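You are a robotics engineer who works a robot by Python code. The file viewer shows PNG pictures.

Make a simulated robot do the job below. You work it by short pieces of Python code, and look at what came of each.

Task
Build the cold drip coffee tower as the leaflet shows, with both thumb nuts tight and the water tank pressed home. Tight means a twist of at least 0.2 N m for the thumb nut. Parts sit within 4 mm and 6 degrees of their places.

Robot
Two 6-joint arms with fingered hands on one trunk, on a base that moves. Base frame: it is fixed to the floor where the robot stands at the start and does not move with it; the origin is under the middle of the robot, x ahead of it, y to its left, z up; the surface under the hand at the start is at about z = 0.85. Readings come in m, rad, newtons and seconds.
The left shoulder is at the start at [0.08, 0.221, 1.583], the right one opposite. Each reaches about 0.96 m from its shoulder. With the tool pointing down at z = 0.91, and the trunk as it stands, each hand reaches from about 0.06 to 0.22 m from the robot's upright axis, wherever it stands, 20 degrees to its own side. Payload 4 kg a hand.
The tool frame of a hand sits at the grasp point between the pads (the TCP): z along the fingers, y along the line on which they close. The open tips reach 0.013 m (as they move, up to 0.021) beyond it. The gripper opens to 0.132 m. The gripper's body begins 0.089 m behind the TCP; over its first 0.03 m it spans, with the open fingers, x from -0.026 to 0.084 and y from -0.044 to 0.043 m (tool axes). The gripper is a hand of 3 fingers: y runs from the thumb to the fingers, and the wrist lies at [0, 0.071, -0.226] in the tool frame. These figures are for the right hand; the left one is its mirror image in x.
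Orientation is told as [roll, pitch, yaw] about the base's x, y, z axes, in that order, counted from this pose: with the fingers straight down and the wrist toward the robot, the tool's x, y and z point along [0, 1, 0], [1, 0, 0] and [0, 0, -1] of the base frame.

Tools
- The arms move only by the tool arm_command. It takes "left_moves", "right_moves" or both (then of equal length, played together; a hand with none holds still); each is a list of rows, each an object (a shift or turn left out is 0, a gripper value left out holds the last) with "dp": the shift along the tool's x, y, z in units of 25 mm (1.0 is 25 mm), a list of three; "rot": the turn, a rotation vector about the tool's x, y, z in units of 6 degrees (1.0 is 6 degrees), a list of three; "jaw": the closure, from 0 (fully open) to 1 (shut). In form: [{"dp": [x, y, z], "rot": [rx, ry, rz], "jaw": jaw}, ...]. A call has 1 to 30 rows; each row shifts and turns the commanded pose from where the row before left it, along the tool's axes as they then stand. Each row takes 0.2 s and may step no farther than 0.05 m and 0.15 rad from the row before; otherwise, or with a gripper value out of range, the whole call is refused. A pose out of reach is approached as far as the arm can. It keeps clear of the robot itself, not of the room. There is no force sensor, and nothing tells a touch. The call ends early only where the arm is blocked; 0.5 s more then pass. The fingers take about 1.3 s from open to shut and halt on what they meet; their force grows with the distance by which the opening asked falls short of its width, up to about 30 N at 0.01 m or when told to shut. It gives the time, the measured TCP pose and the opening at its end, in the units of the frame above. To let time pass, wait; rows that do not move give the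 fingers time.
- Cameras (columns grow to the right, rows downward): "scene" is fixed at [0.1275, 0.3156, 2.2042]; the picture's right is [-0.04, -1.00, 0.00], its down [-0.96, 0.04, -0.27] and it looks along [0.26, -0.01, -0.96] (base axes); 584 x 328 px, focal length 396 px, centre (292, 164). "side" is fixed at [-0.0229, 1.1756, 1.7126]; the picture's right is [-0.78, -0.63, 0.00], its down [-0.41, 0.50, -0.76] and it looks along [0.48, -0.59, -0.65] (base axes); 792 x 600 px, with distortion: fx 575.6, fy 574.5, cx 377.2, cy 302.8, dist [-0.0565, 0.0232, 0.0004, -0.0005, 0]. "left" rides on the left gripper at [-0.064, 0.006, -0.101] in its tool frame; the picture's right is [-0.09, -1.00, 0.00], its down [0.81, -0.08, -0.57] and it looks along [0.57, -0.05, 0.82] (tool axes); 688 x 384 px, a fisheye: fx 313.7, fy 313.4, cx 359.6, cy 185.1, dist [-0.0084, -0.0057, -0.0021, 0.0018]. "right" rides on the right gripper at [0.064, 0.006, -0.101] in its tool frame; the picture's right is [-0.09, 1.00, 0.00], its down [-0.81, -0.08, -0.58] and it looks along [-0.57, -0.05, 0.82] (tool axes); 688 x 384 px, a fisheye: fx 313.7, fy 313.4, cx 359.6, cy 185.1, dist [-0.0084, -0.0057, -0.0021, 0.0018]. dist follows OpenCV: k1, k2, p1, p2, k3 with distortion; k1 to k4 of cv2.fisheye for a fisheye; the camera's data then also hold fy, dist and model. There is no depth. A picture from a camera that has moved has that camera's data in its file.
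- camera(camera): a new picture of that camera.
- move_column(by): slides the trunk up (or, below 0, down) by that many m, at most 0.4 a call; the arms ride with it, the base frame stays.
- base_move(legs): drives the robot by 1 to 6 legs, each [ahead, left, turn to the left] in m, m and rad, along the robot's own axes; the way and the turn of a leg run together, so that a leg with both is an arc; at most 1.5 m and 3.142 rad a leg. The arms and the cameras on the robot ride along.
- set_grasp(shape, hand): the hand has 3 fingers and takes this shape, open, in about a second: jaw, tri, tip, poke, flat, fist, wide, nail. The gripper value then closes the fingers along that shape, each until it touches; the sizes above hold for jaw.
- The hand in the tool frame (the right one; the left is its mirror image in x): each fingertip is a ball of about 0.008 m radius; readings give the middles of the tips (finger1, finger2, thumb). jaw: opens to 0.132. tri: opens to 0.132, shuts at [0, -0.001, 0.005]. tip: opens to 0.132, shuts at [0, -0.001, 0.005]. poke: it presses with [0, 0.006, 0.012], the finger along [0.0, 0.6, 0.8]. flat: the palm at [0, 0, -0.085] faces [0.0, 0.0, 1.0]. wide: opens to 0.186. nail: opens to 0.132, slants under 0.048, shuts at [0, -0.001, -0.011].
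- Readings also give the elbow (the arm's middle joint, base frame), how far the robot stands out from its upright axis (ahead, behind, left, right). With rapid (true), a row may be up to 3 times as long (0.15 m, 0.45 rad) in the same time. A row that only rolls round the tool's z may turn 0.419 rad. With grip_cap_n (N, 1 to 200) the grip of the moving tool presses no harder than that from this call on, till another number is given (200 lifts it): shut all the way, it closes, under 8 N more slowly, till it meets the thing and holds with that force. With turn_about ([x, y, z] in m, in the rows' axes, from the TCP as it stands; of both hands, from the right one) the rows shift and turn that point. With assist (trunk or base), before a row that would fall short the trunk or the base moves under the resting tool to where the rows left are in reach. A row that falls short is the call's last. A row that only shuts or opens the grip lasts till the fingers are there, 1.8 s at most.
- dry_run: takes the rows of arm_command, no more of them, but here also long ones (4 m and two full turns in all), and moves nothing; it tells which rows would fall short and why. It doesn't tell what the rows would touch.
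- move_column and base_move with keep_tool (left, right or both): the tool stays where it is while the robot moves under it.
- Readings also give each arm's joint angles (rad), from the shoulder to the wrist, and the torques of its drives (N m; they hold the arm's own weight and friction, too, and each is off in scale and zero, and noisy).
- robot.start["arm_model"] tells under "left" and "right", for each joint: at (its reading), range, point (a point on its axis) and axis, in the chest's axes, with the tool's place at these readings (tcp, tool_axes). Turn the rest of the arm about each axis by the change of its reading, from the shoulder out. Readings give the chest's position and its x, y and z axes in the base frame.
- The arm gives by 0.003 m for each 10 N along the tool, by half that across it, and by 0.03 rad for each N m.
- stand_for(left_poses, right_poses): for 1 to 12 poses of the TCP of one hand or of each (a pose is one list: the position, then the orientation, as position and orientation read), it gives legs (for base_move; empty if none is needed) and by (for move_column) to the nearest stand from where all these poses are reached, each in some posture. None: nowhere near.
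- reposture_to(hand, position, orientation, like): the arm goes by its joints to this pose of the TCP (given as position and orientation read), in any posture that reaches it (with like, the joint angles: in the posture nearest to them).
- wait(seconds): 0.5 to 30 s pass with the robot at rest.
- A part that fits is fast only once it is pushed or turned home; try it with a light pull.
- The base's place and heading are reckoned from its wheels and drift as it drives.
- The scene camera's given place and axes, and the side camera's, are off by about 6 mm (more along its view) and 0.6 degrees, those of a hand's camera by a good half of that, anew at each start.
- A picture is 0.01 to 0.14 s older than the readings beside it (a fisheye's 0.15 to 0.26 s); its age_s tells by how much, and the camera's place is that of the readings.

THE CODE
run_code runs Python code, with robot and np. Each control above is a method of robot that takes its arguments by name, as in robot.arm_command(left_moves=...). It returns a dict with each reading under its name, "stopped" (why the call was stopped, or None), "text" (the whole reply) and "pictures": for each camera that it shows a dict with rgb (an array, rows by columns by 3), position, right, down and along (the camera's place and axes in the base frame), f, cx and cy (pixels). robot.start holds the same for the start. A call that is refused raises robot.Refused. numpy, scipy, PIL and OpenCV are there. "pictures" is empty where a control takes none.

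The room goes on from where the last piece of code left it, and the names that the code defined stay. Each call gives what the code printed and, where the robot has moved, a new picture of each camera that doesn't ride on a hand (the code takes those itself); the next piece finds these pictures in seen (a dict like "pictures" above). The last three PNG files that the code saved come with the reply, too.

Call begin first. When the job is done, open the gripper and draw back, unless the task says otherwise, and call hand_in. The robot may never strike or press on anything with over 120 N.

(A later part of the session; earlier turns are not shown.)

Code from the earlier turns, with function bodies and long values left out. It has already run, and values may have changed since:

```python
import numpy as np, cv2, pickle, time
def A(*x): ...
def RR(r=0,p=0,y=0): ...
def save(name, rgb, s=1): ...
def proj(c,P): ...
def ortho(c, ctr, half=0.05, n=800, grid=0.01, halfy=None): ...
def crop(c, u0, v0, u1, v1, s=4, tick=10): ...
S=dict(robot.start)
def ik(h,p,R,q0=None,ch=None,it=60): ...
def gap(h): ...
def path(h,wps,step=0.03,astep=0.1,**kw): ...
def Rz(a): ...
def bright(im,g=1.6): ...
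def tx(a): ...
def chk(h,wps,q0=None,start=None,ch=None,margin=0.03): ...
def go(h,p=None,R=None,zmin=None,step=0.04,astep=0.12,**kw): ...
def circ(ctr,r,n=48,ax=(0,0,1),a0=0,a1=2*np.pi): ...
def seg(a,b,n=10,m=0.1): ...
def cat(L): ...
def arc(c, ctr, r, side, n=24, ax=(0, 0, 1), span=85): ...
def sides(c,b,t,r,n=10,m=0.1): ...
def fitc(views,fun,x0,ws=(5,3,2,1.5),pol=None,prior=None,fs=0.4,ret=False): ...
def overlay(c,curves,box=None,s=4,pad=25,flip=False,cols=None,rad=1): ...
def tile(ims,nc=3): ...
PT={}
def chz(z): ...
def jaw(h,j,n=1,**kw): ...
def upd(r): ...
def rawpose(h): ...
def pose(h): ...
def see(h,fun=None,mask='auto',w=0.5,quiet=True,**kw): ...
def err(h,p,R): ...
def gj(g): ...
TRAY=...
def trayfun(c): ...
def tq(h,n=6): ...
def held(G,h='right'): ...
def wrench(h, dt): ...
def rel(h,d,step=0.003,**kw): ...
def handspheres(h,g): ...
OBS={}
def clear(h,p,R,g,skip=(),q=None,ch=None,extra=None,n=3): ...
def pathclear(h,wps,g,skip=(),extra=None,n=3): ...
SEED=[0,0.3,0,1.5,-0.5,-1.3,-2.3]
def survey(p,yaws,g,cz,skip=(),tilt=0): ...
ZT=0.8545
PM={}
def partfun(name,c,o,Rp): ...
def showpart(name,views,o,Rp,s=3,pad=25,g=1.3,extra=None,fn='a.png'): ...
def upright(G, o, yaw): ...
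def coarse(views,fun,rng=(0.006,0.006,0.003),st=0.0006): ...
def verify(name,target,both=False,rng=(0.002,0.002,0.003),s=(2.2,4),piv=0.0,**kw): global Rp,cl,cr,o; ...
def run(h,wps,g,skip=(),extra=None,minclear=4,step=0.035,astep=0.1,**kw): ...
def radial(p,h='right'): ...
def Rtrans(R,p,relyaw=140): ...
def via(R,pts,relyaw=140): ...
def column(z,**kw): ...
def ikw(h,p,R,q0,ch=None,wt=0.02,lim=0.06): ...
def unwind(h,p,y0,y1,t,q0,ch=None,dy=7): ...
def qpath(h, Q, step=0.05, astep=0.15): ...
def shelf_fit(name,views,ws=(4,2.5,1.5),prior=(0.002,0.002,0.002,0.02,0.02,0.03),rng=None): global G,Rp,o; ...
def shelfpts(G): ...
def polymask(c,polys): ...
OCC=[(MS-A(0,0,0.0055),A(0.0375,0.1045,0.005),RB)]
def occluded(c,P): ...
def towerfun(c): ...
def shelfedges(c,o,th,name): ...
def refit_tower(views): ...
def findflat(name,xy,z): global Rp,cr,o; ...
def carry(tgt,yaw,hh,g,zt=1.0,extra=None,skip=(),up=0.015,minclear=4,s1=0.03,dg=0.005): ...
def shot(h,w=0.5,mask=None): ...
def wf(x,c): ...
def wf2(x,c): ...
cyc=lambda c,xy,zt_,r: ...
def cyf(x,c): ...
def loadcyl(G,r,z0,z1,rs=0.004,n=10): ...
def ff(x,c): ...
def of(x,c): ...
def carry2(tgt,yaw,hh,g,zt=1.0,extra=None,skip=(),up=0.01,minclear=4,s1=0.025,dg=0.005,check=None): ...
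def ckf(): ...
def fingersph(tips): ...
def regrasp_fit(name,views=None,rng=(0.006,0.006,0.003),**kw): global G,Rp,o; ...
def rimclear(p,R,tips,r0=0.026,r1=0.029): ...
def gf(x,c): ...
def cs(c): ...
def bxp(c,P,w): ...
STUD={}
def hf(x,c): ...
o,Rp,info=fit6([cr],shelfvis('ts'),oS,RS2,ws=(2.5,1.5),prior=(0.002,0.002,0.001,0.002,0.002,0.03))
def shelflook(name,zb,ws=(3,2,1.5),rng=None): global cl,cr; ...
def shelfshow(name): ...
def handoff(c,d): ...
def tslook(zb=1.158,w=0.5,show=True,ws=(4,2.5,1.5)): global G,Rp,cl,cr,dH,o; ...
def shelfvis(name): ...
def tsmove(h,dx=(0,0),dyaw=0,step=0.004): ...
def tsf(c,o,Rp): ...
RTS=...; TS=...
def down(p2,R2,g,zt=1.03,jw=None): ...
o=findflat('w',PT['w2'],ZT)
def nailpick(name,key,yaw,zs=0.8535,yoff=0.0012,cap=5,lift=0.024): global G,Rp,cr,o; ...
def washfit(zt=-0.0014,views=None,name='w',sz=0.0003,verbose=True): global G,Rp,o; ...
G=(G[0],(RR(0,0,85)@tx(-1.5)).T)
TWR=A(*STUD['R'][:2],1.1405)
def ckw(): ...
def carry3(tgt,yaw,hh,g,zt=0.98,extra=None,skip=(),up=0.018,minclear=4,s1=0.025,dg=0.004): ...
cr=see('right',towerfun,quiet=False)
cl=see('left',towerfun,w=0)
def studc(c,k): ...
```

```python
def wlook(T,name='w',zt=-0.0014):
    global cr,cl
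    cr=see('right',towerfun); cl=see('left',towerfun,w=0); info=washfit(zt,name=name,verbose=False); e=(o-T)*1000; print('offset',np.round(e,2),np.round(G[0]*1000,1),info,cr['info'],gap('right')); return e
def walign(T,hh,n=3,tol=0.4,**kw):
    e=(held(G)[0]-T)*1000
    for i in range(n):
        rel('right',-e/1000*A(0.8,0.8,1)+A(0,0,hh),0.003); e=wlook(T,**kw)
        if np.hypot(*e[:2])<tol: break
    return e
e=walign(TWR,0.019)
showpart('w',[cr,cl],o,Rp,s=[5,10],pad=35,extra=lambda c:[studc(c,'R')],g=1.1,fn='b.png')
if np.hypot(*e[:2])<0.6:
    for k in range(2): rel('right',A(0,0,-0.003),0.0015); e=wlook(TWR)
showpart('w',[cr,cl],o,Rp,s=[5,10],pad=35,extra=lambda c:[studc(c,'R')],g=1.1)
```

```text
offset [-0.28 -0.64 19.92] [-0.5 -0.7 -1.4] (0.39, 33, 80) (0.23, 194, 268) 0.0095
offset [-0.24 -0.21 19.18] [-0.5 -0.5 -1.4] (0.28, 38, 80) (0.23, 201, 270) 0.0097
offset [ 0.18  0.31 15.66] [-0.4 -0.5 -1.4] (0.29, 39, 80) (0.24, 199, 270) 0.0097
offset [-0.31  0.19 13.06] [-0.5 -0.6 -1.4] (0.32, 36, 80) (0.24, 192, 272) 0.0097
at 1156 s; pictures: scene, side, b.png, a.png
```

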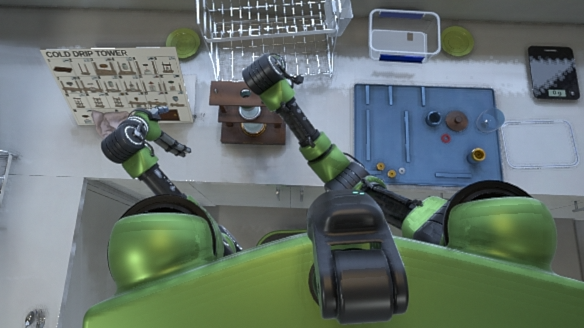

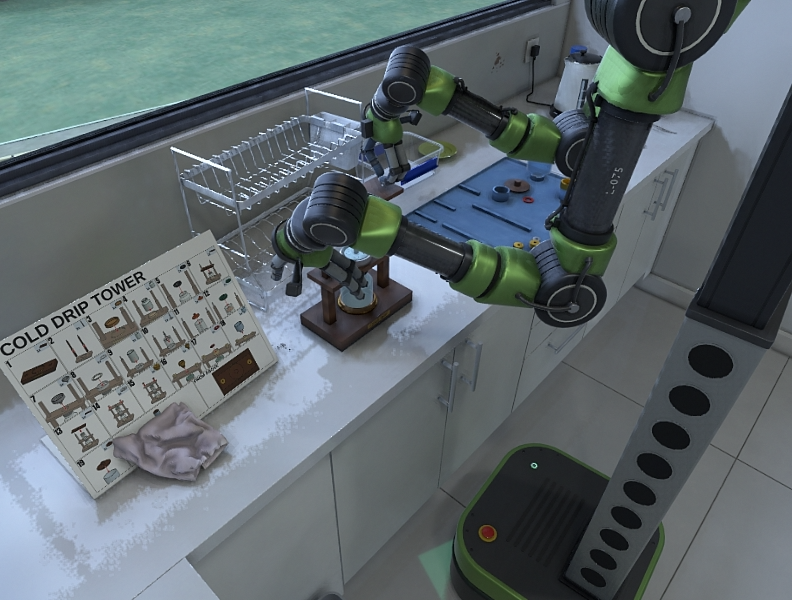

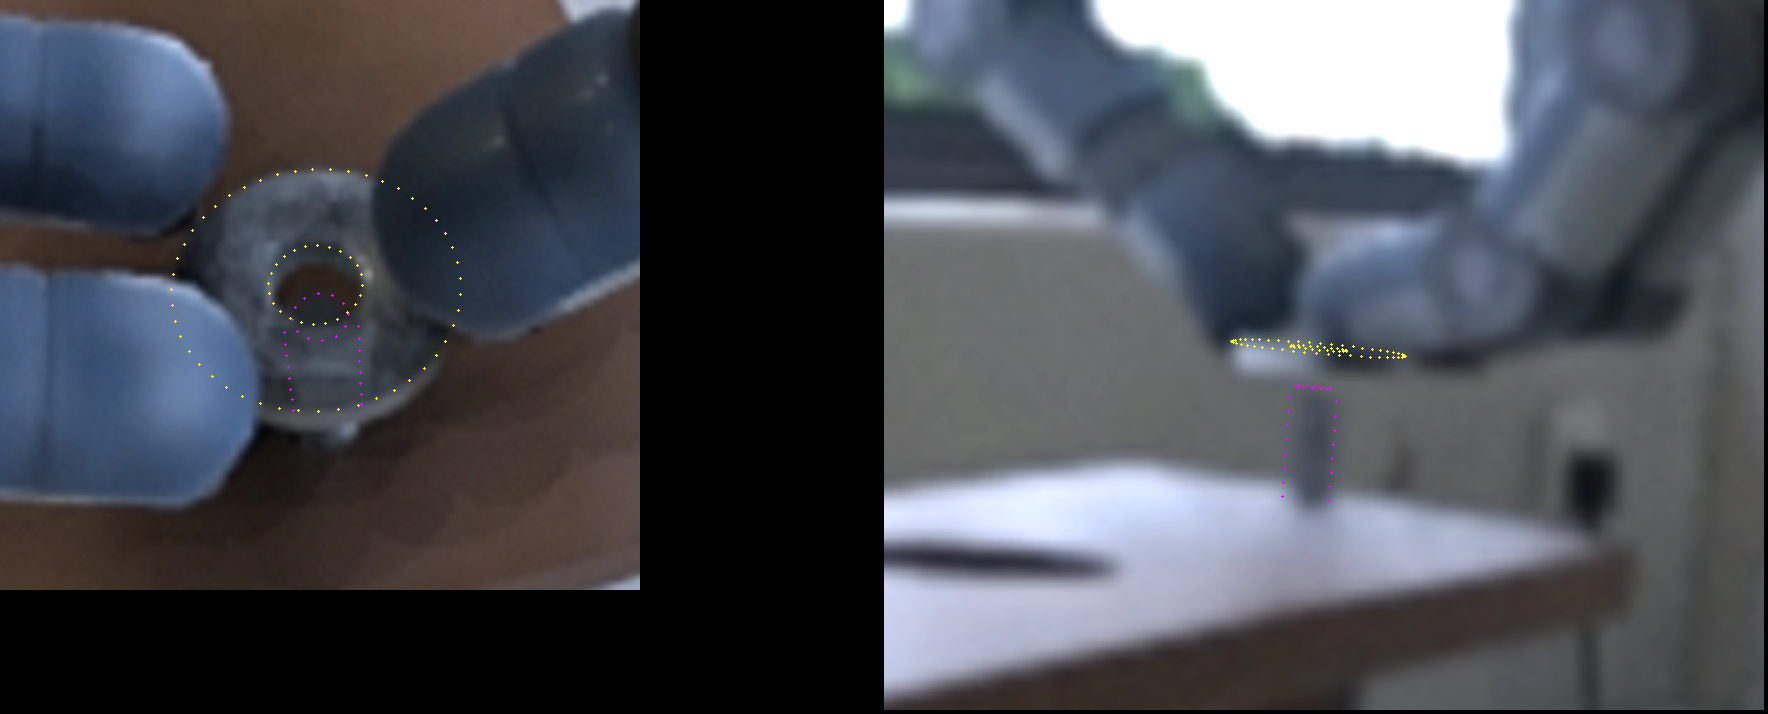

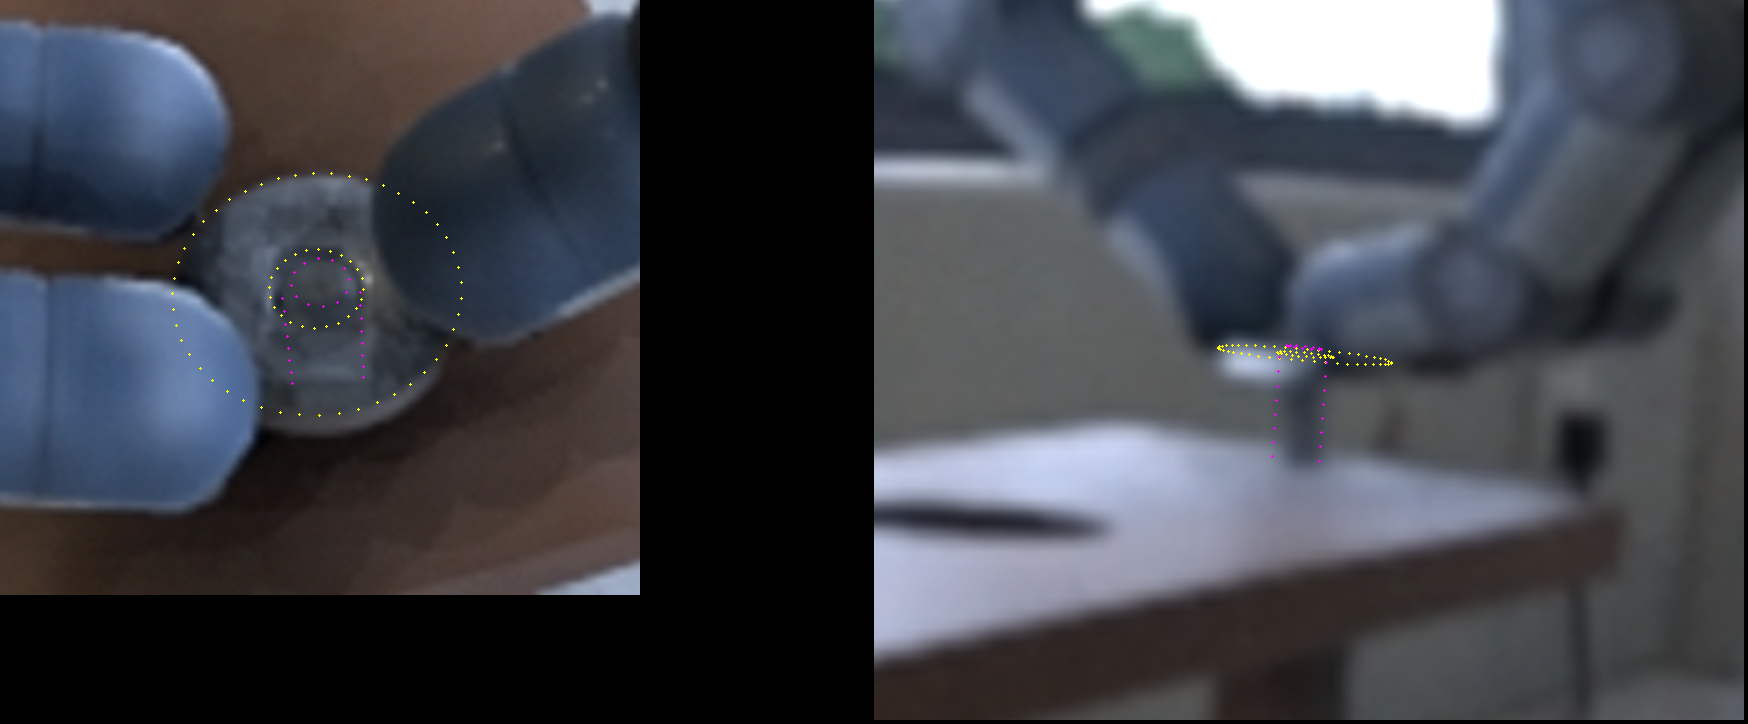

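```python
rel('right',A(0,0,-0.0105),0.002); e=wlook(TWR)
jaw('right',gj(0.022)); rel('right',A(0,0,0.03),0.006)
PM['w_on']=[('full',0.011,0.002)]
verify('w_on',TWR,both=False,s=(5,10),rng=(0.001,0.001,0.002),sa=0.02)
for y in (60,75,90,105,120,135,150): print(y,[clear('right',A(*PT['w1'],0.869),RR(0,0,y),g,skip=['w1'],n=2) for g in (0.022,)])
print(PT['w1'],PT['nut1'],PT['nut2'])
```

```text
offset [-0.55 -0.02  2.89] [ 0.2 -0.3 -1.4] (0.45, 33, 80) (0.26, 201, 273) 0.0084
w_on rests at [-0.19 -0.38  2.17] z 1.1427 tilt [-0.49  1.22] (0.12, 46, 48)
60 [[(-2.5, 'nut2', 'finger'), (19.8, 'nut1', 'finger')]]
75 [[(-6.5, 'nut2', 'finger'), (22.1, 'nut1', 'finger')]]
90 [[(-6.0, 'nut2', 'finger'), (20.3, 'nut1', 'finger')]]
105 [[(-4.3, 'nut2', 'finger'), (20.4, 'nut1', 'finger')]]
120 [[(-5.3, 'nut2', 'finger'), (24.8, 'nut1', 'finger')]]
135 [[(-6.9, 'nut2', 'finger'), (32.3, 'nut1', 'finger')]]
150 [[(-3.9, 'nut2', 'finger'), (40.4, 'nut1', 'finger')]]
[ 0.4436 -0.0762] [0.4594 0.0003] [ 0.4313 -0.036 ]
at 1161 s; pictures: scene, side, a.png
```

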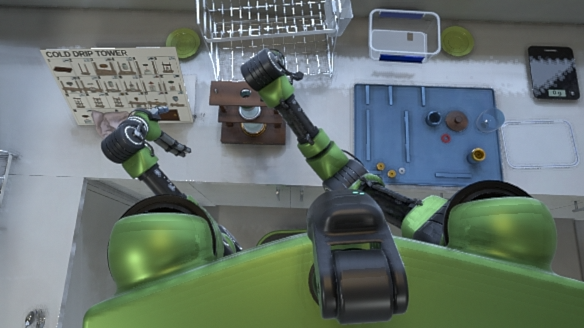

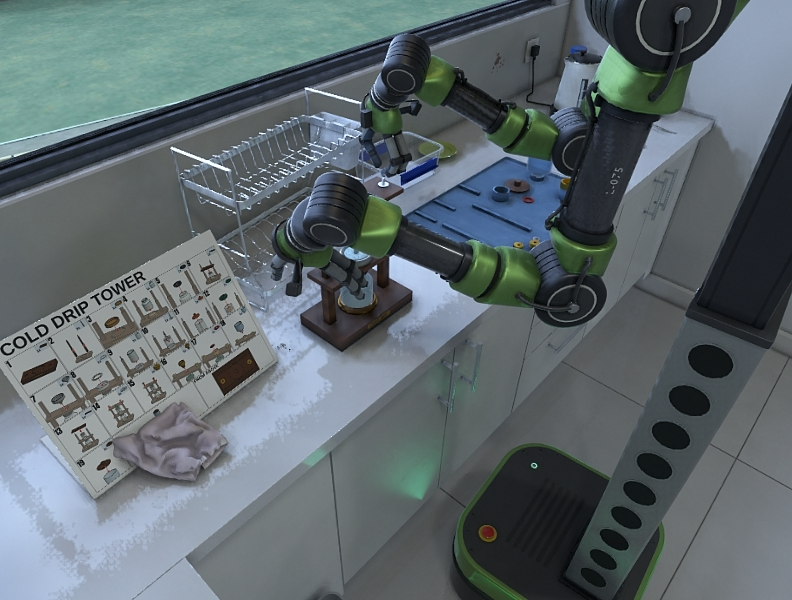

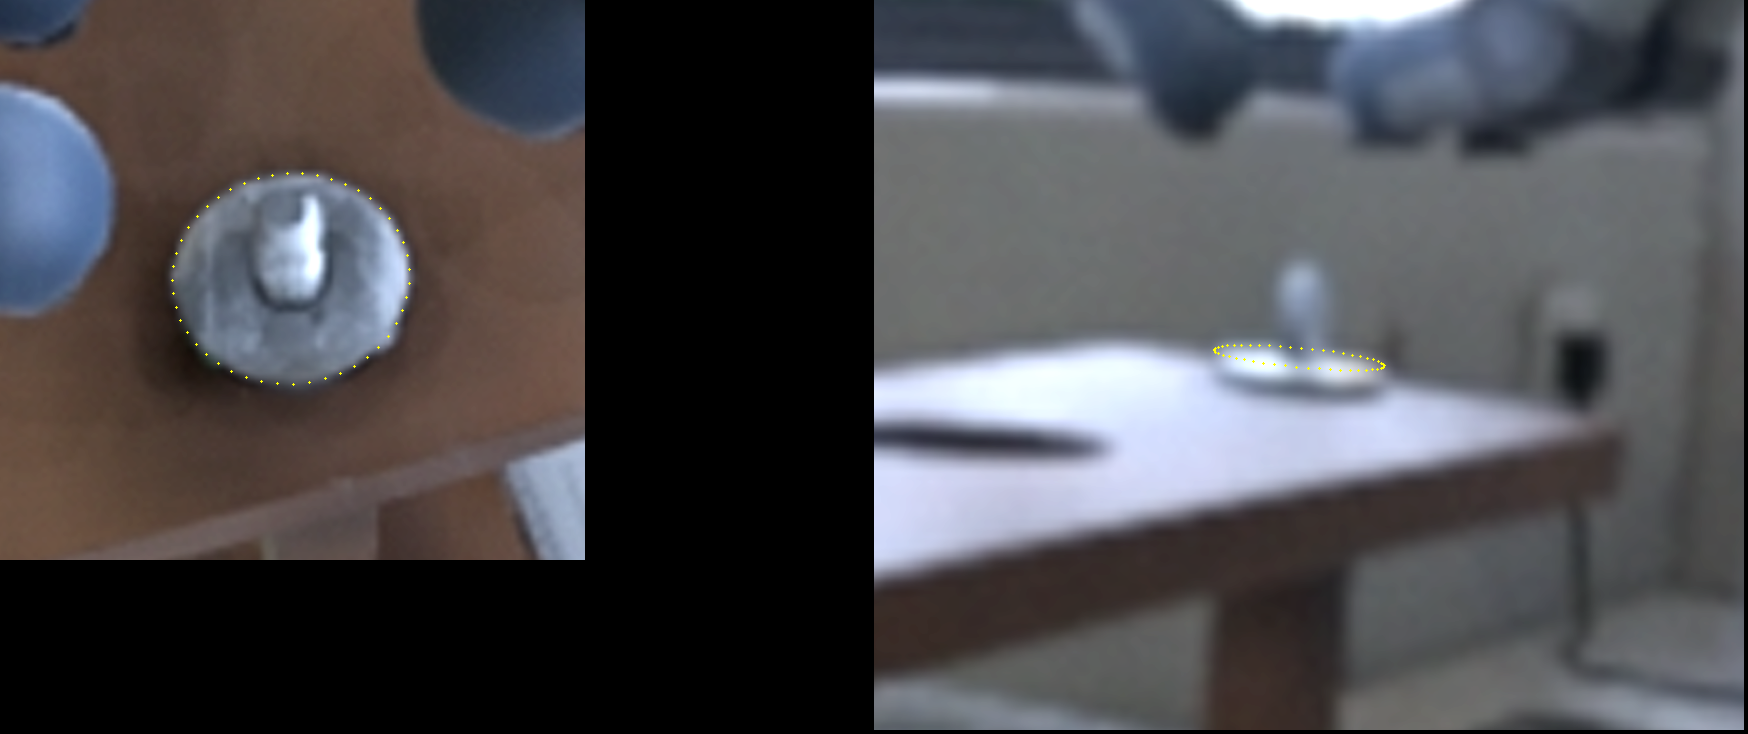

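```python
for cz in (1.58,):
  for y in (10,20,30,35,40,45):
    for z in (0.8525,0.89):
        q,e=ik('right',A(*PT['w1'],z),RR(0,0,y)@tx(-1.5),A(0.2,0,0,1.5,-0.7,-1.7,-1.2),chz(cz)); print(cz,y,z,np.round(q,2) if e<1e-3 else '--',clear('right',A(*PT['w1'],z+0.016),RR(0,0,y),0.022,skip=['w1'],n=2))
```

```text
1.58 10 0.8525 [ 0.32  0.04  0.    1.26 -0.31 -1.9  -0.5 ] [(17.0, 'nut2', 'finger'), (38.6, 'nut1', 'finger')]
1.58 10 0.89 -- [(30.3, 'nut2', 'finger'), (48.2, 'nut1', 'finger')]
1.58 20 0.8525 [ 0.29  0.02  0.    1.28 -0.4  -1.85 -0.64] [(13.1, 'nut2', 'finger'), (33.2, 'nut1', 'finger')]
1.58 20 0.89 [ 0.29 -0.01  0.    1.44 -0.41 -1.96 -0.69] [(27.8, 'nut2', 'finger'), (45.9, 'nut1', 'finger')]
1.58 30 0.8525 [ 0.27 -0.    0.    1.31 -0.47 -1.79 -0.78] [(9.3, 'nut2', 'finger'), (27.7, 'nut1', 'finger')]
1.58 30 0.89 [ 0.27 -0.03  0.    1.46 -0.48 -1.9  -0.83] [(25.7, 'nut2', 'finger'), (44.4, 'nut1', 'finger')]
1.58 35 0.8525 [ 0.26 -0.01  0.    1.32 -0.5  -1.76 -0.85] [(7.4, 'nut2', 'finger'), (25.4, 'nut1', 'finger')]
1.58 35 0.89 [ 0.26 -0.05  0.    1.47 -0.52 -1.86 -0.9 ] [(24.7, 'nut2', 'finger'), (43.8, 'nut1', 'finger')]
1.58 40 0.8525 [ 0.25 -0.02  0.    1.33 -0.53 -1.72 -0.91] [(5.6, 'nut2', 'finger'), (23.4, 'nut1', 'finger')]
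1.58 40 0.89 [ 0.25 -0.06  0.    1.48 -0.55 -1.82 -0.97] [(23.9, 'nut2', 'finger'), (43.5, 'nut1', 'finger')]
1.58 45 0.8525 [ 0.24 -0.04  0.    1.35 -0.56 -1.68 -0.98] [(3.9, 'nut2', 'finger'), (21.7, 'nut1', 'finger')]
1.58 45 0.89 [ 0.24 -0.07  0.    1.5  -0.57 -1.78 -1.04] [(23.2, 'nut2', 'finger'), (43.1, 'nut1', 'finger')]
at 1161 s; pictures: none, as the robot has not moved
```

```python
down(A(*PT['w1'],0.96),RR(0,0,95),0.022)
run('right',[(A(*PT['w1'],0.91),RR(0,0,70)),(A(*PT['w1'],0.885),RR(0,0,30))],0.022,step=0.015,minclear=2)
o=findflat('w',PT['w1'],ZT)
p,R=pose('right'); Rn=RR(0,0,30)
foot=cat([seg(A(*o[:2],0.8615)+Rn@A(x,0.012*s,0),A(*o[:2],0.8615)+Rn@A(x,0.055*s,0),12,0) for x,s in ((0.021,1),(-0.021,1),(0.009,-1),(-0.009,-1))])
save('a.png',bright(overlay(cr,[partfun('w',cr,o,np.eye(3)),foot],box=(120,40,600,384),s=2.8,flip=True),1.1))
save('b.png',bright(ortho(seen['scene'],A(0.45,-0.06,0.86),0.08,600),1.2))
```

```text
plan True [ 0.2  -0.25  0.    1.87 -0.67 -1.43 -1.82] [(14.7, 'studR', 'finger'), (27.8, 'tsT', 'finger'), (37.9, 'postR', 'finger')]
plan True [ 0.26 -0.01  0.    1.42 -0.5  -1.91 -0.82] [(11.0, 'nut2', 'finger'), (16.2, 'w1', 'finger'), (34.0, 'nut1', 'finger')]
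loc right [ 0.5  0.2 -0.6  0.1 -0.5  1.1] (0.26, 288, 552)
w [ 0.4435 -0.0763  0.8545] (0.28, 60, 72)
at 1170 s; pictures: scene, side, a.png, b.png
```

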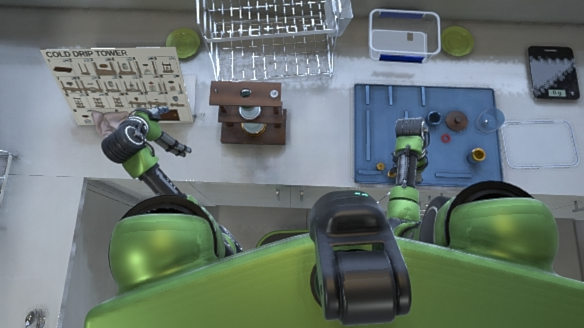

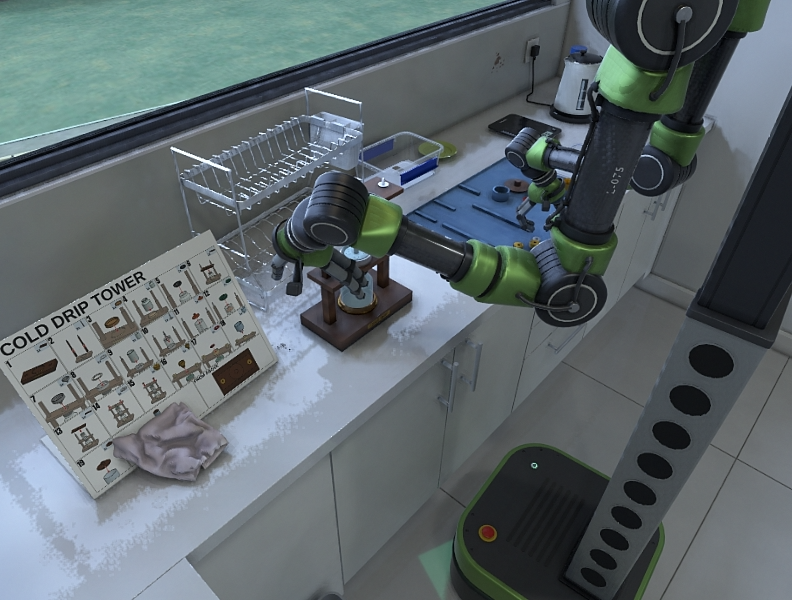

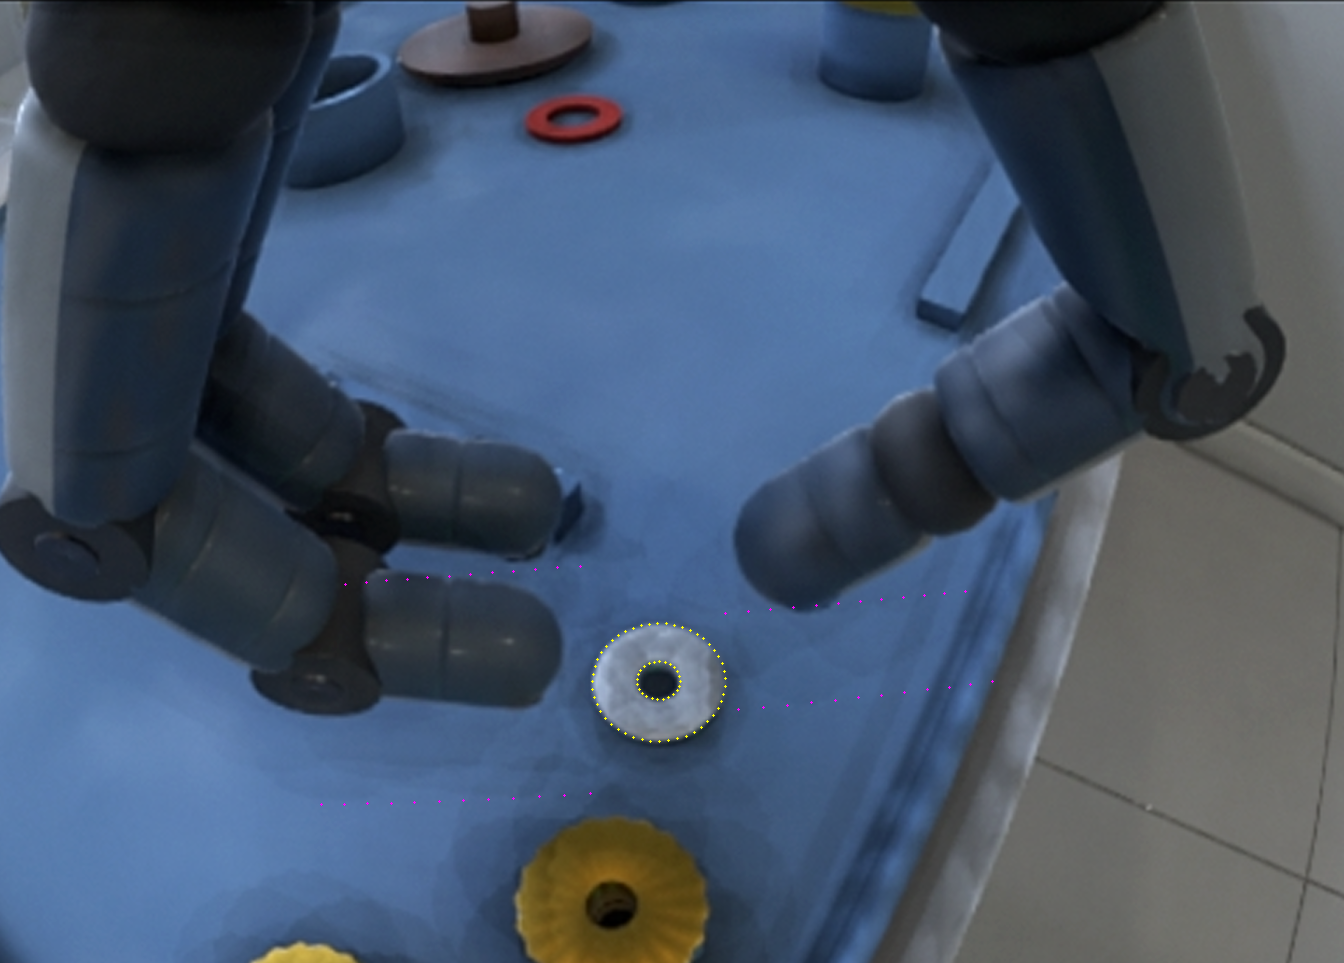

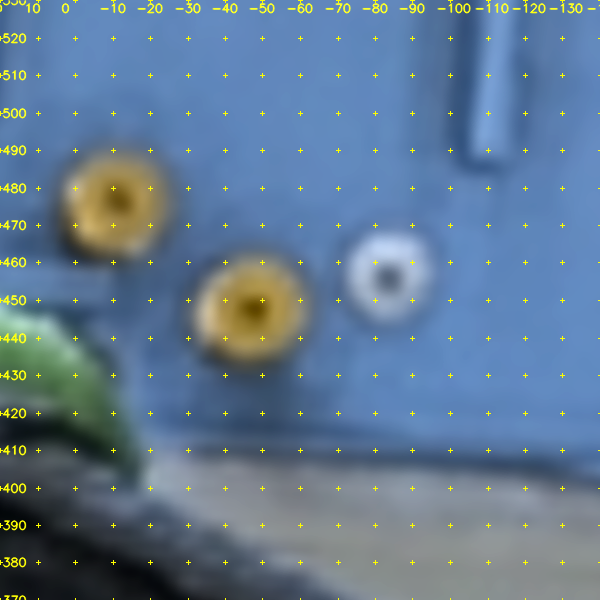

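```python
def nailpick(name,key,yaw,zs=0.8535,yoff=0.0005,cap=5,lift=0.024):
    global G,o,Rp,cr
    Rn=RR(0,0,yaw)@tx(-1.5); o=findflat(name,PT[key],ZT); PT[key]=o[:2].copy()
    pn=A(o[0],o[1],zs+0.003)-Rn@A(0,yoff,0)
    go('right',pn,Rn,step=0.005); cr=see('right',trayfun); e=err('right',pn,Rn)[0]; print('err',e)
    T0=tq('right',3); rel('right',A(e[0]/1000,e[1]/1000,e[2]/1000-0.0025),0.002)
    for k in range(4):
        rel('right',A(0,0,-0.0012),0.002); w=wrench('right',tq('right',2)-T0); print(rawpose('right')[0],np.round(w[:3],1),np.array(S['right_fingertips'])[:,2])
        if w[2]<-2.0 or rawpose('right')[0][2]<zs-0.003: break
    o=findflat(name,PT[key],ZT); p,R=pose('right'); G=(R.T@(o-p),R.T); print(G[0]); zt=G[0][2]
    im1=bright(overlay(cr,[partfun(name,cr,o,np.eye(3))],box=(270,120,450,260),s=4.5,flip=True),1.0)
    jaw('right',1.0,grip_cap_n=cap); upd(robot.wait(seconds=0.5)); print(gap('right'),S['right_fingertips'])
    TRAY.pop(key,None); OBS.pop(key,None)
    rel('right',A(0,0,lift),0.008)
    cr=see('right',trayfun); print(gap('right'),S['right_fingertips'])
    o0,R0_=held(G); p,R=pose('right'); sh=coarse([cr],lambda c:partfun(name,c,o0,R0_),(0.003,0.003,0.0001)); G=(R.T@(o0+sh-p),G[1])
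    washfit(zt,name=name)
    save('a.png',tile([im1,bright(overlay(cr,[partfun(name,cr,o,Rp)],box=(270,120,450,260),s=4.5,flip=True),1.0)],2)); return zt
ztw=nailpick('w','w1',30)
```

```text
loc right [ 0.5  0.2 -0.8 -0.1 -0.3  1.2] (0.26, 286, 552)
w [ 0.4436 -0.0762  0.8545] (0.26, 67, 72)
err [-0.8188  0.1179  0.3073]
[ 0.4419 -0.0757  0.853 ] [-1.5  1.1  1.2] [-0.0096 -0.0107 -0.0116]
[ 0.4415 -0.0751  0.8527] [-1.1 -0.7 -1.7] [-0.011  -0.0107 -0.0116]
[ 0.4428 -0.0766  0.853 ] [-0.8  0.3 -3.9] [-0.011  -0.0107 -0.0116]
loc right [-0.4  0.1 -0.7 -0.7 -0.2  0.5] (0.36, 220, 552)
w [ 0.4436 -0.0761  0.8545] (0.26, 64, 72)
[-0.0001  0.0009 -0.002 ]
0.0106 [[0.0125, 0.0131, -0.0106], [-0.0113, 0.0126, -0.01], [-0.0003, -0.0136, -0.0132]]
0.0093 [[0.0125, 0.0131, -0.0106], [-0.0113, 0.0115, -0.0097], [0.0, -0.0143, -0.0116]]
washer in hand [ 0.41 -0.78 -1.97 -0.08] (0.37, 41, 80)
at 1183 s; pictures: scene, side, a.png
```

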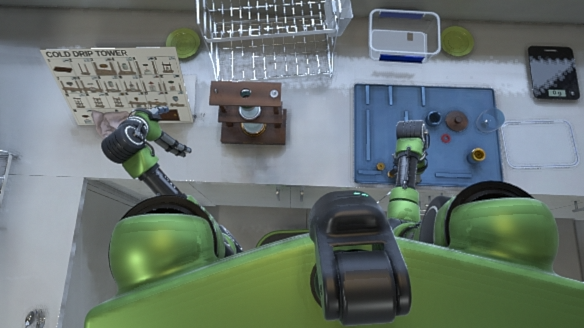

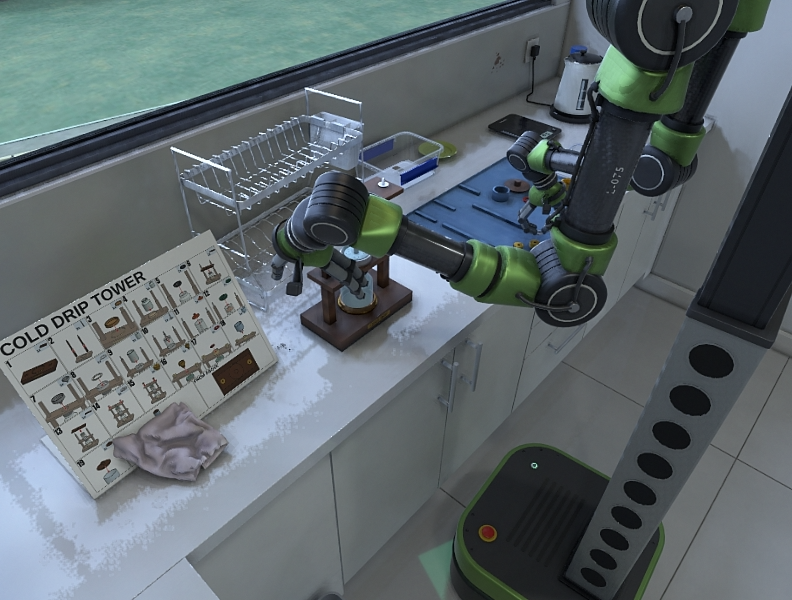

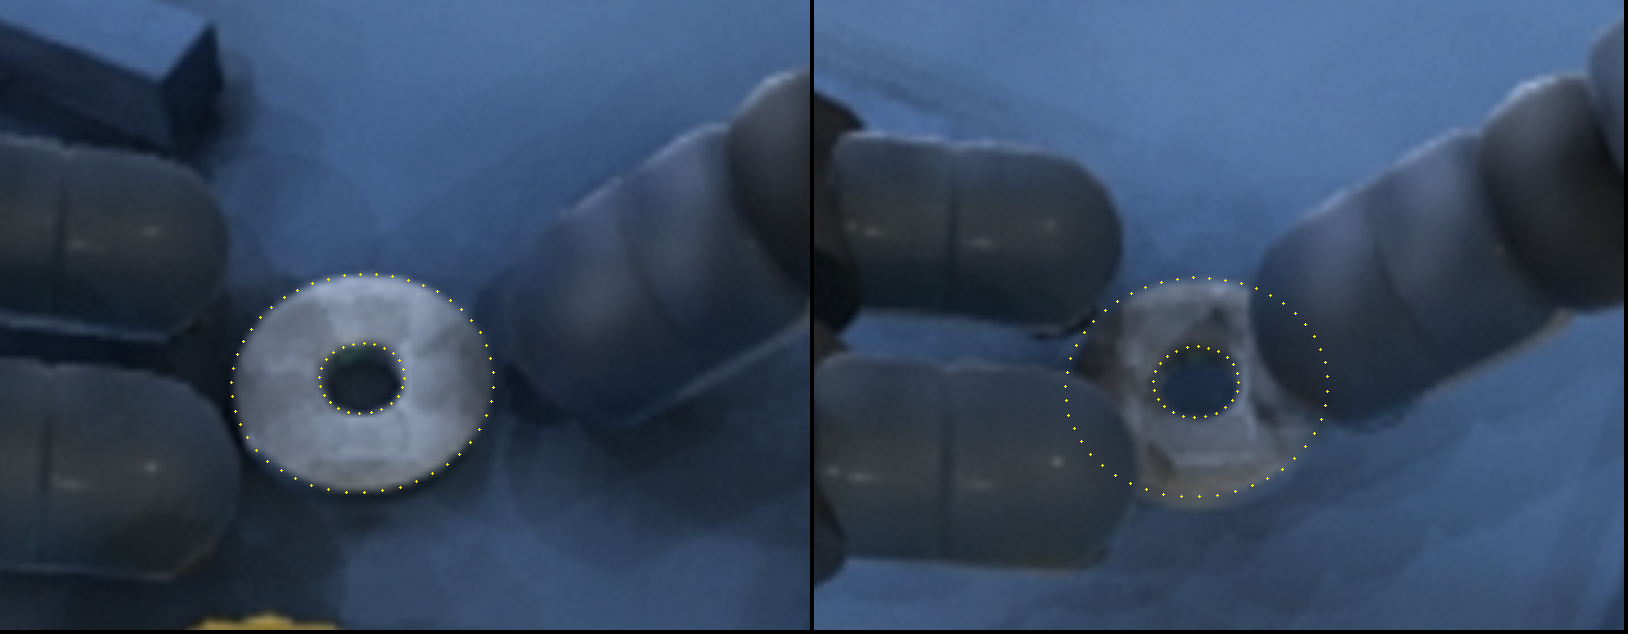

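```python
def handdist(pr,Rr_,g=0.02):
    pl,Rl=pose('left'); a=handspheres('right',g); b=handspheres('left',gap('left'))
    Pa=pr+a[:,:3]@Rr_.T; Pb=pl+b[:,:3]@Rl.T; d=np.linalg.norm(Pa[:,None]-Pb[None],axis=2)-a[:,3,None]-b[None,:,3]; i,j=np.unravel_index(d.argmin(),d.shape)
    return round(d.min()*1000,1),a[i,4],b[j,4]
TWL=A(*STUD['L'][:2],1.1405)
for y in (150,165,180,200): print(y,handdist(TWL+A(0,0,0.02),RR(0,0,y)),np.round(ik('right',TWL+A(0,0,0.02),RR(0,0,y),SEED)[0],2))
p,R=pose('right')
run('right',[(p+A(0,0,0.012),R),(p+A(0.01,0,0.03),Rz(30)@R),(p+A(0.04,0,0.08),Rz(75)@R)],0.01,step=0.02,astep=0.08,minclear=0)
carry3(TWL,170,0.026,0.01,skip=['studL'],up=0.02)
e=wlook(TWL,zt=-0.0017)
showpart('w',[cr,cl],o,Rp,s=[5,8],pad=35,extra=lambda c:[studc(c,'L')],g=1.1)
```

```text
150 (np.float64(104.2), np.float64(4.0), np.float64(4.0)) [-0.88  0.9   0.    0.8  -0.68 -1.57 -1.79]
165 (np.float64(111.6), np.float64(4.0), np.float64(4.0)) [-0.87  0.83  0.    0.95 -0.62 -1.46 -2.04]
180 (np.float64(123.8), np.float64(4.0), np.float64(4.0)) [-0.85  0.77  0.    1.05 -0.52 -1.35 -2.3 ]
200 (np.float64(140.1), np.float64(0.0), np.float64(0.0)) [-0.82  0.72  0.    1.15 -0.31 -1.24 -2.66]
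plan True [ 0.2  -0.17  0.    1.79 -0.62 -1.33 -1.97] [(10.2, 'nut2', 'finger'), (37.0, 'nut1', 'finger'), (161.6, 'holderF', 'finger')]
plan True [-0.86  0.81  0.    0.99 -0.57 -1.43 -2.13] [(11.8, 'tsT', 'finger'), (21.2, 'postL', 'finger'), (32.3, 'studR', 'finger')]
offset [ 0.37  0.14 26.31] [ 0.4 -0.7 -1.7] (0.21, 33, 80) (0.18, 20, 128) 0.0086
at 1200 s; pictures: scene, side, a.png
```

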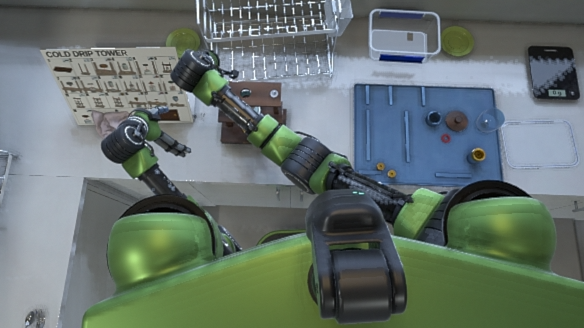

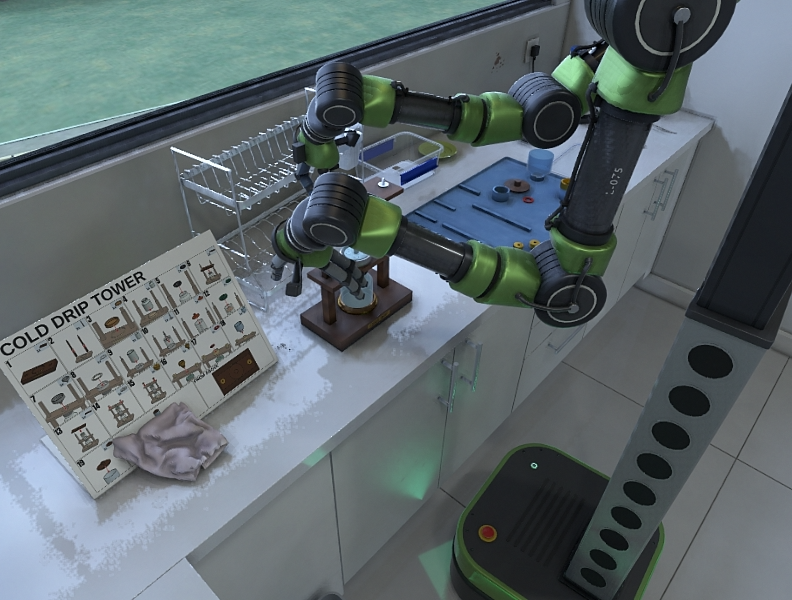

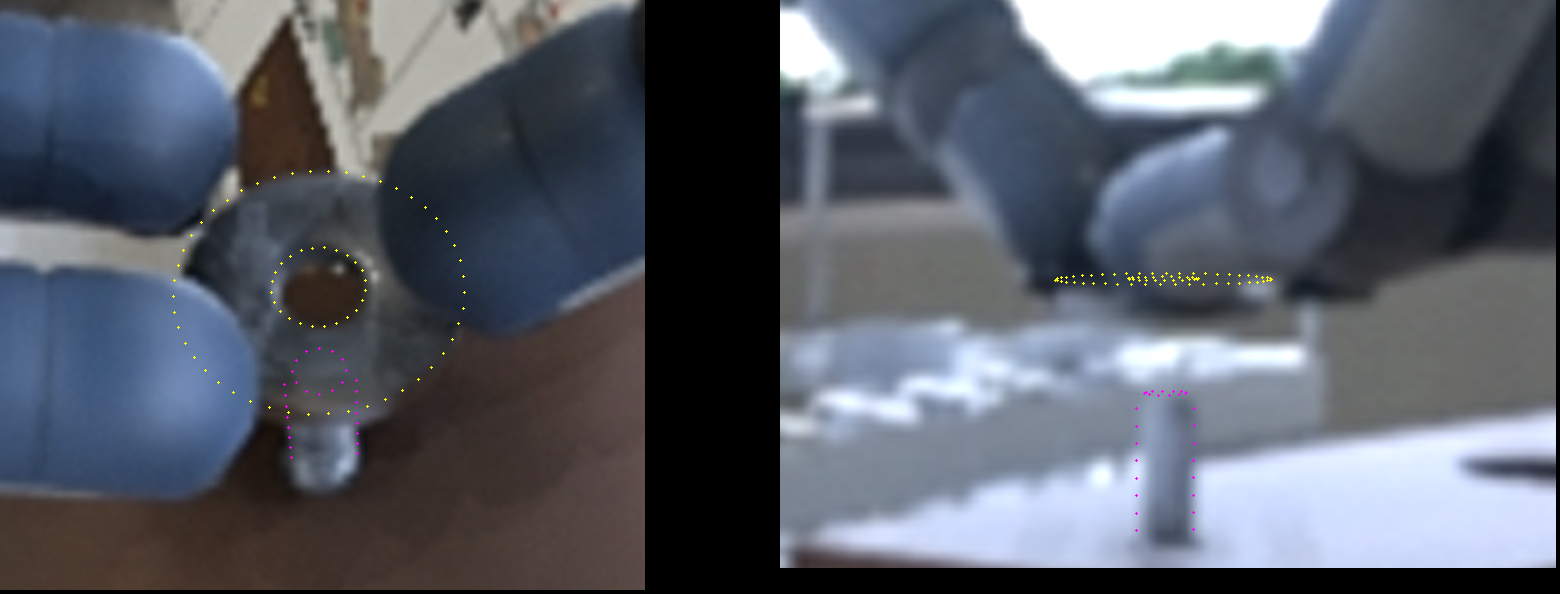

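```python
e=wlook(TWL,zt=-0.0011)
e=walign(TWL,0.0185,zt=-0.0011)
showpart('w',[cr,cl],o,Rp,s=[5,8],pad=35,extra=lambda c:[studc(c,'L')],g=1.1,fn='b.png')
if np.hypot(*e[:2])<0.6:
    for k in range(2): rel('right',A(0,0,-0.003),0.0015); e=wlook(TWL,zt=-0.0011)
showpart('w',[cr,cl],o,Rp,s=[5,8],pad=35,extra=lambda c:[studc(c,'L')],g=1.1)
```

```text
offset [ 0.55  0.34 25.71] [ 0.  -0.8 -1.1] (0.2, 34, 80) (0.28, 20, 128) 0.0086
offset [ 0.33  0.16 19.03] [ 0.  -0.9 -1.1] (0.22, 32, 80) (0.16, 16, 128) 0.0086
offset [-0.35  0.23 16.2 ] [ 0.1 -0.9 -1.1] (0.34, 26, 80) (0.12, 16, 128) 0.0086
offset [ 0.08  0.58 13.71] [ 0.1 -0.7 -1.1] (0.2, 36, 80) (0.15, 15, 128) 0.0086
at 1204 s; pictures: scene, side, b.png, a.png
```

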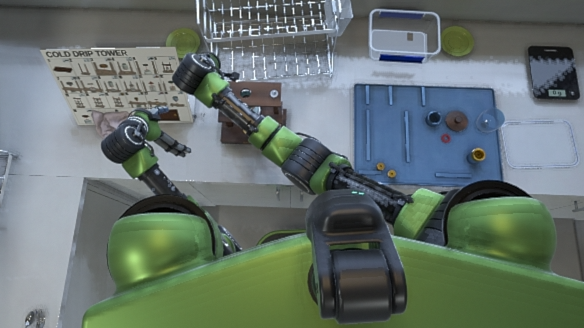

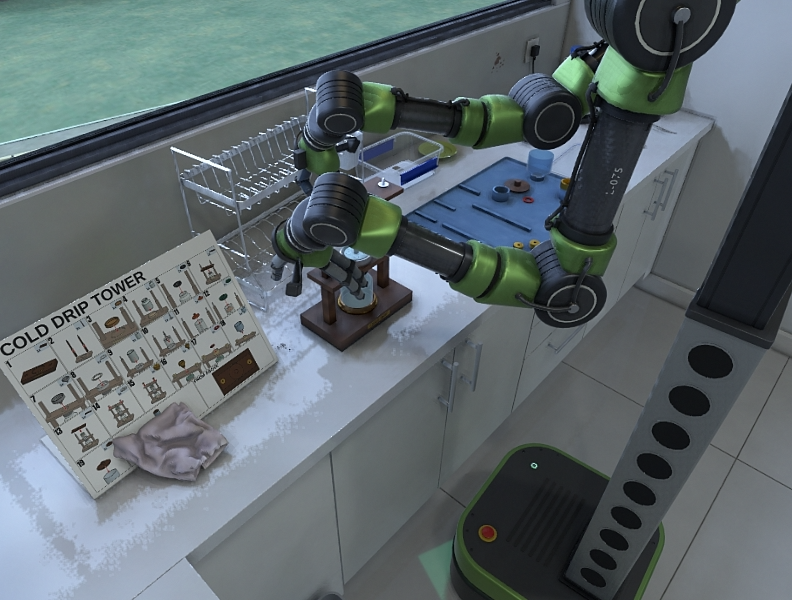

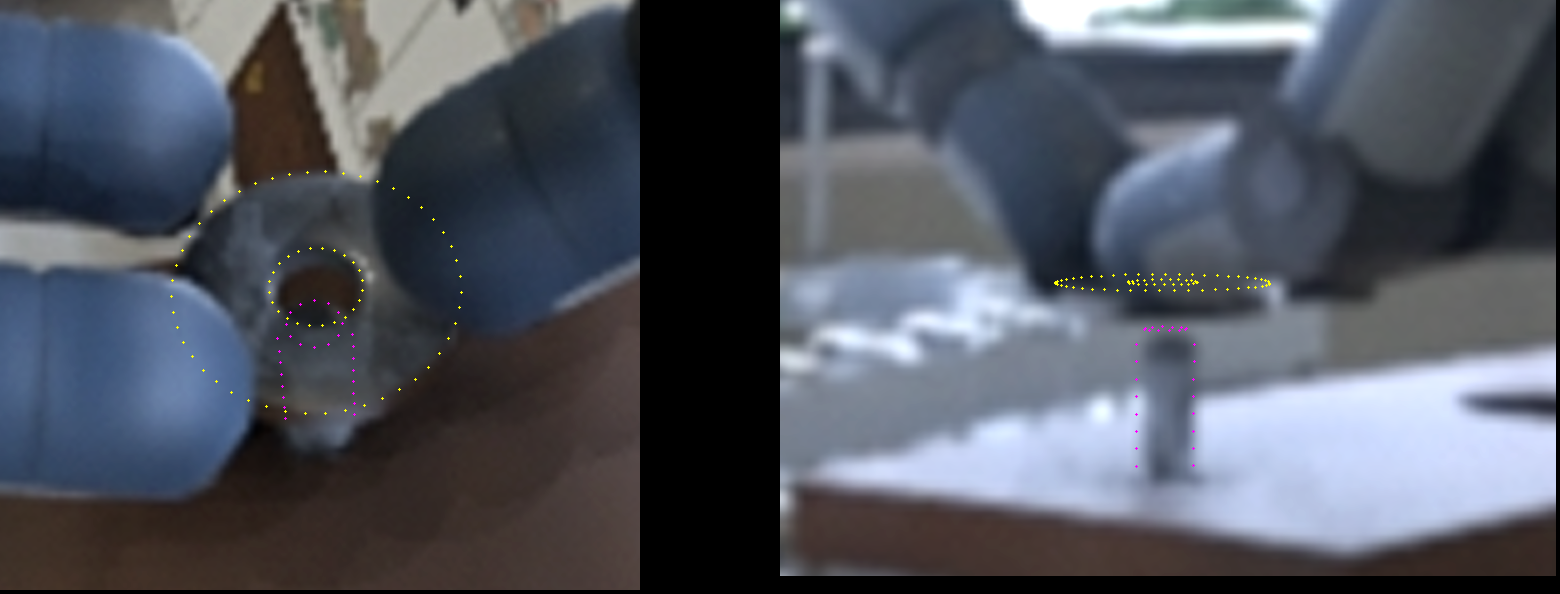

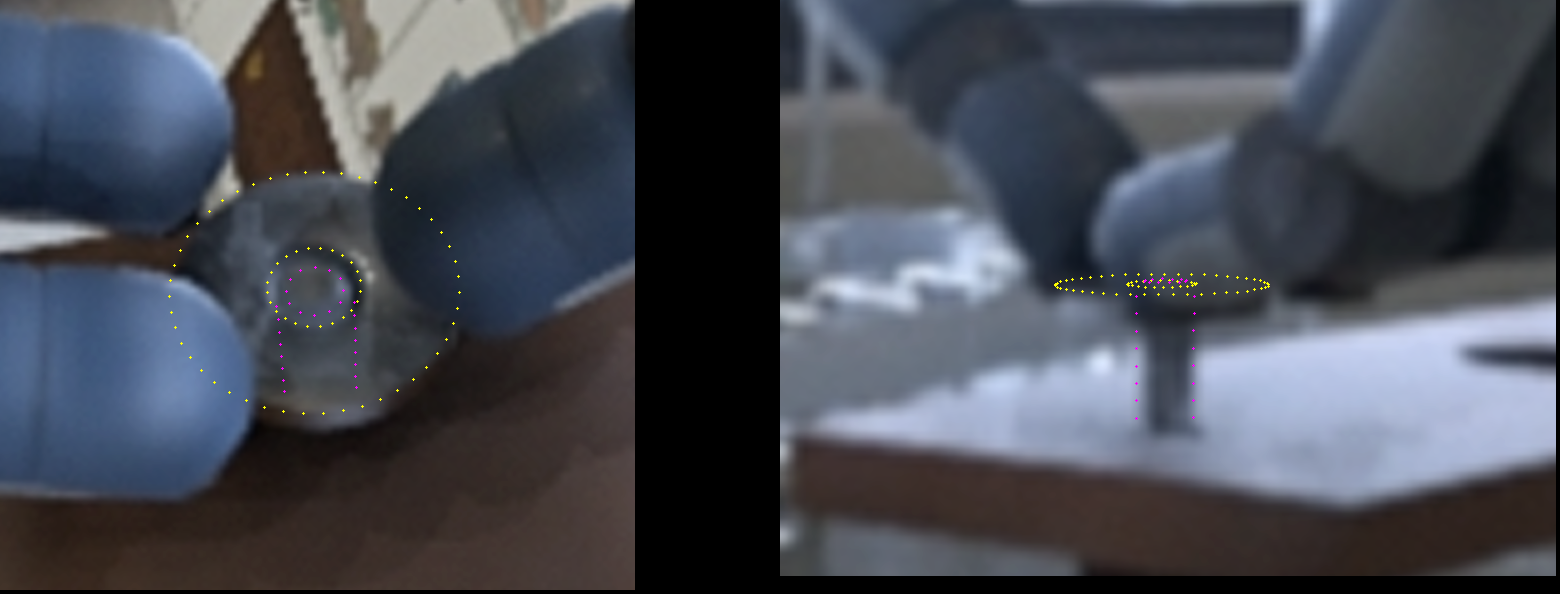

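```python
rel('right',A(0,0,-0.011),0.002); e=wlook(TWL,zt=-0.0011)
jaw('right',gj(0.022)); rel('right',A(0,0,0.03),0.006)
verify('w_on',TWL,both=True,s=(5,8),rng=(0.001,0.001,0.002),sa=0.02)
down(A(0.45,-0.02,0.97),RR(0,0,115),0.022)
upd(robot.set_grasp(shape='jaw',hand='right')); jaw('right',gj(0.06),grip_cap_n=200)
V=[]
for p_,y_ in (((0.45,-0.02,0.905),115),((0.45,-0.02,0.90),75),((0.46,-0.03,0.905),145)):
    run('right',[(A(*p_),RR(0,0,y_))],0.06,step=0.02); V.append(see('right',trayfun,quiet=False))
NF={}
for k in ('nut1','nut2'):
    def nf(x,c):
        z=lambda h:A(x[0],x[1],h)
        return cat([arc(c,z(x[2]),x[3],-1,40,span=100),circ(z(x[2]),x[4],20),arc(c,z(x[5]),x[3],1,20,span=60)])
    x,info=fitc(V,nf,[*PT[k],0.8715,0.0129,0.0032,0.8537],ws=(2.5,1.5),prior=[0.002,0.002,0.002,0.001,0.001,0.002]); print(k,x,info); NF[k]=x
save('b.png',tile([bright(ortho(c,A(0.445,-0.015,0.8615),0.05,600),1.2) for c in V],3))
save('c.png',tile([bright(crop(c,*(proj(c,A(*PT[k],0.864))-45),*(proj(c,A(*PT[k],0.864))+45),s=5,tick=0)[::-1,::-1],1.2) for k in ('nut1','nut2') for c in V[:2]],4))
```

```text
offset [-0.3   0.53  0.76] [ 0.1 -0.8 -1.1] (0.22, 33, 80) (0.06, 10, 128) 0.0086
w_on rests at [0.04 0.27 0.07] z 1.1406 tilt [-0.68 -0.15] (0.11, 69, 96)
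plan True [ 0.03 -0.31  0.    1.95 -0.63 -1.34 -1.98] [(14.3, 'studL', 'finger'), (17.6, 'studR', 'finger'), (27.5, 'tsT', 'finger')]
plan True [ 0.02 -0.28  0.    1.74 -0.67 -1.19 -1.86] [(21.9, 'nut1', 'finger'), (31.0, 'nut2', 'finger'), (181.8, 'holderF', 'finger')]
loc right [ 0.2 -0.3 -0.5 -0.3  0.3  0.2] (0.24, 304, 464)
plan True [ 0.01 -0.15  0.    1.61 -0.67 -1.65 -1.3 ] [(15.3, 'nut1', 'finger'), (17.6, 'nut2', 'finger'), (183.7, 'holderF', 'finger')]
loc right [ 0.6 -0.9 -0.8  2.5 -0.1 -2. ] (0.41, 177, 464)
plan True [ 0.16 -0.32  0.    1.77 -0.39 -0.84 -2.52] [(16.0, 'nut1', 'finger'), (19.5, 'nut2', 'finger'), (166.4, 'holderF', 'finger')]
loc right [ 0.8  0.1 -0.4 -0.2 -0.4 -1.4] (0.43, 122, 464)
nut1 [0.4594 0.0002 0.8713 0.0128 0.0031 0.8555] (0.19, 191, 240)
nut2 [ 0.4315 -0.036   0.871   0.0127  0.0032  0.8524] (0.22, 180, 240)
at 1227 s; pictures: scene, side, a.png, b.png, c.png
```

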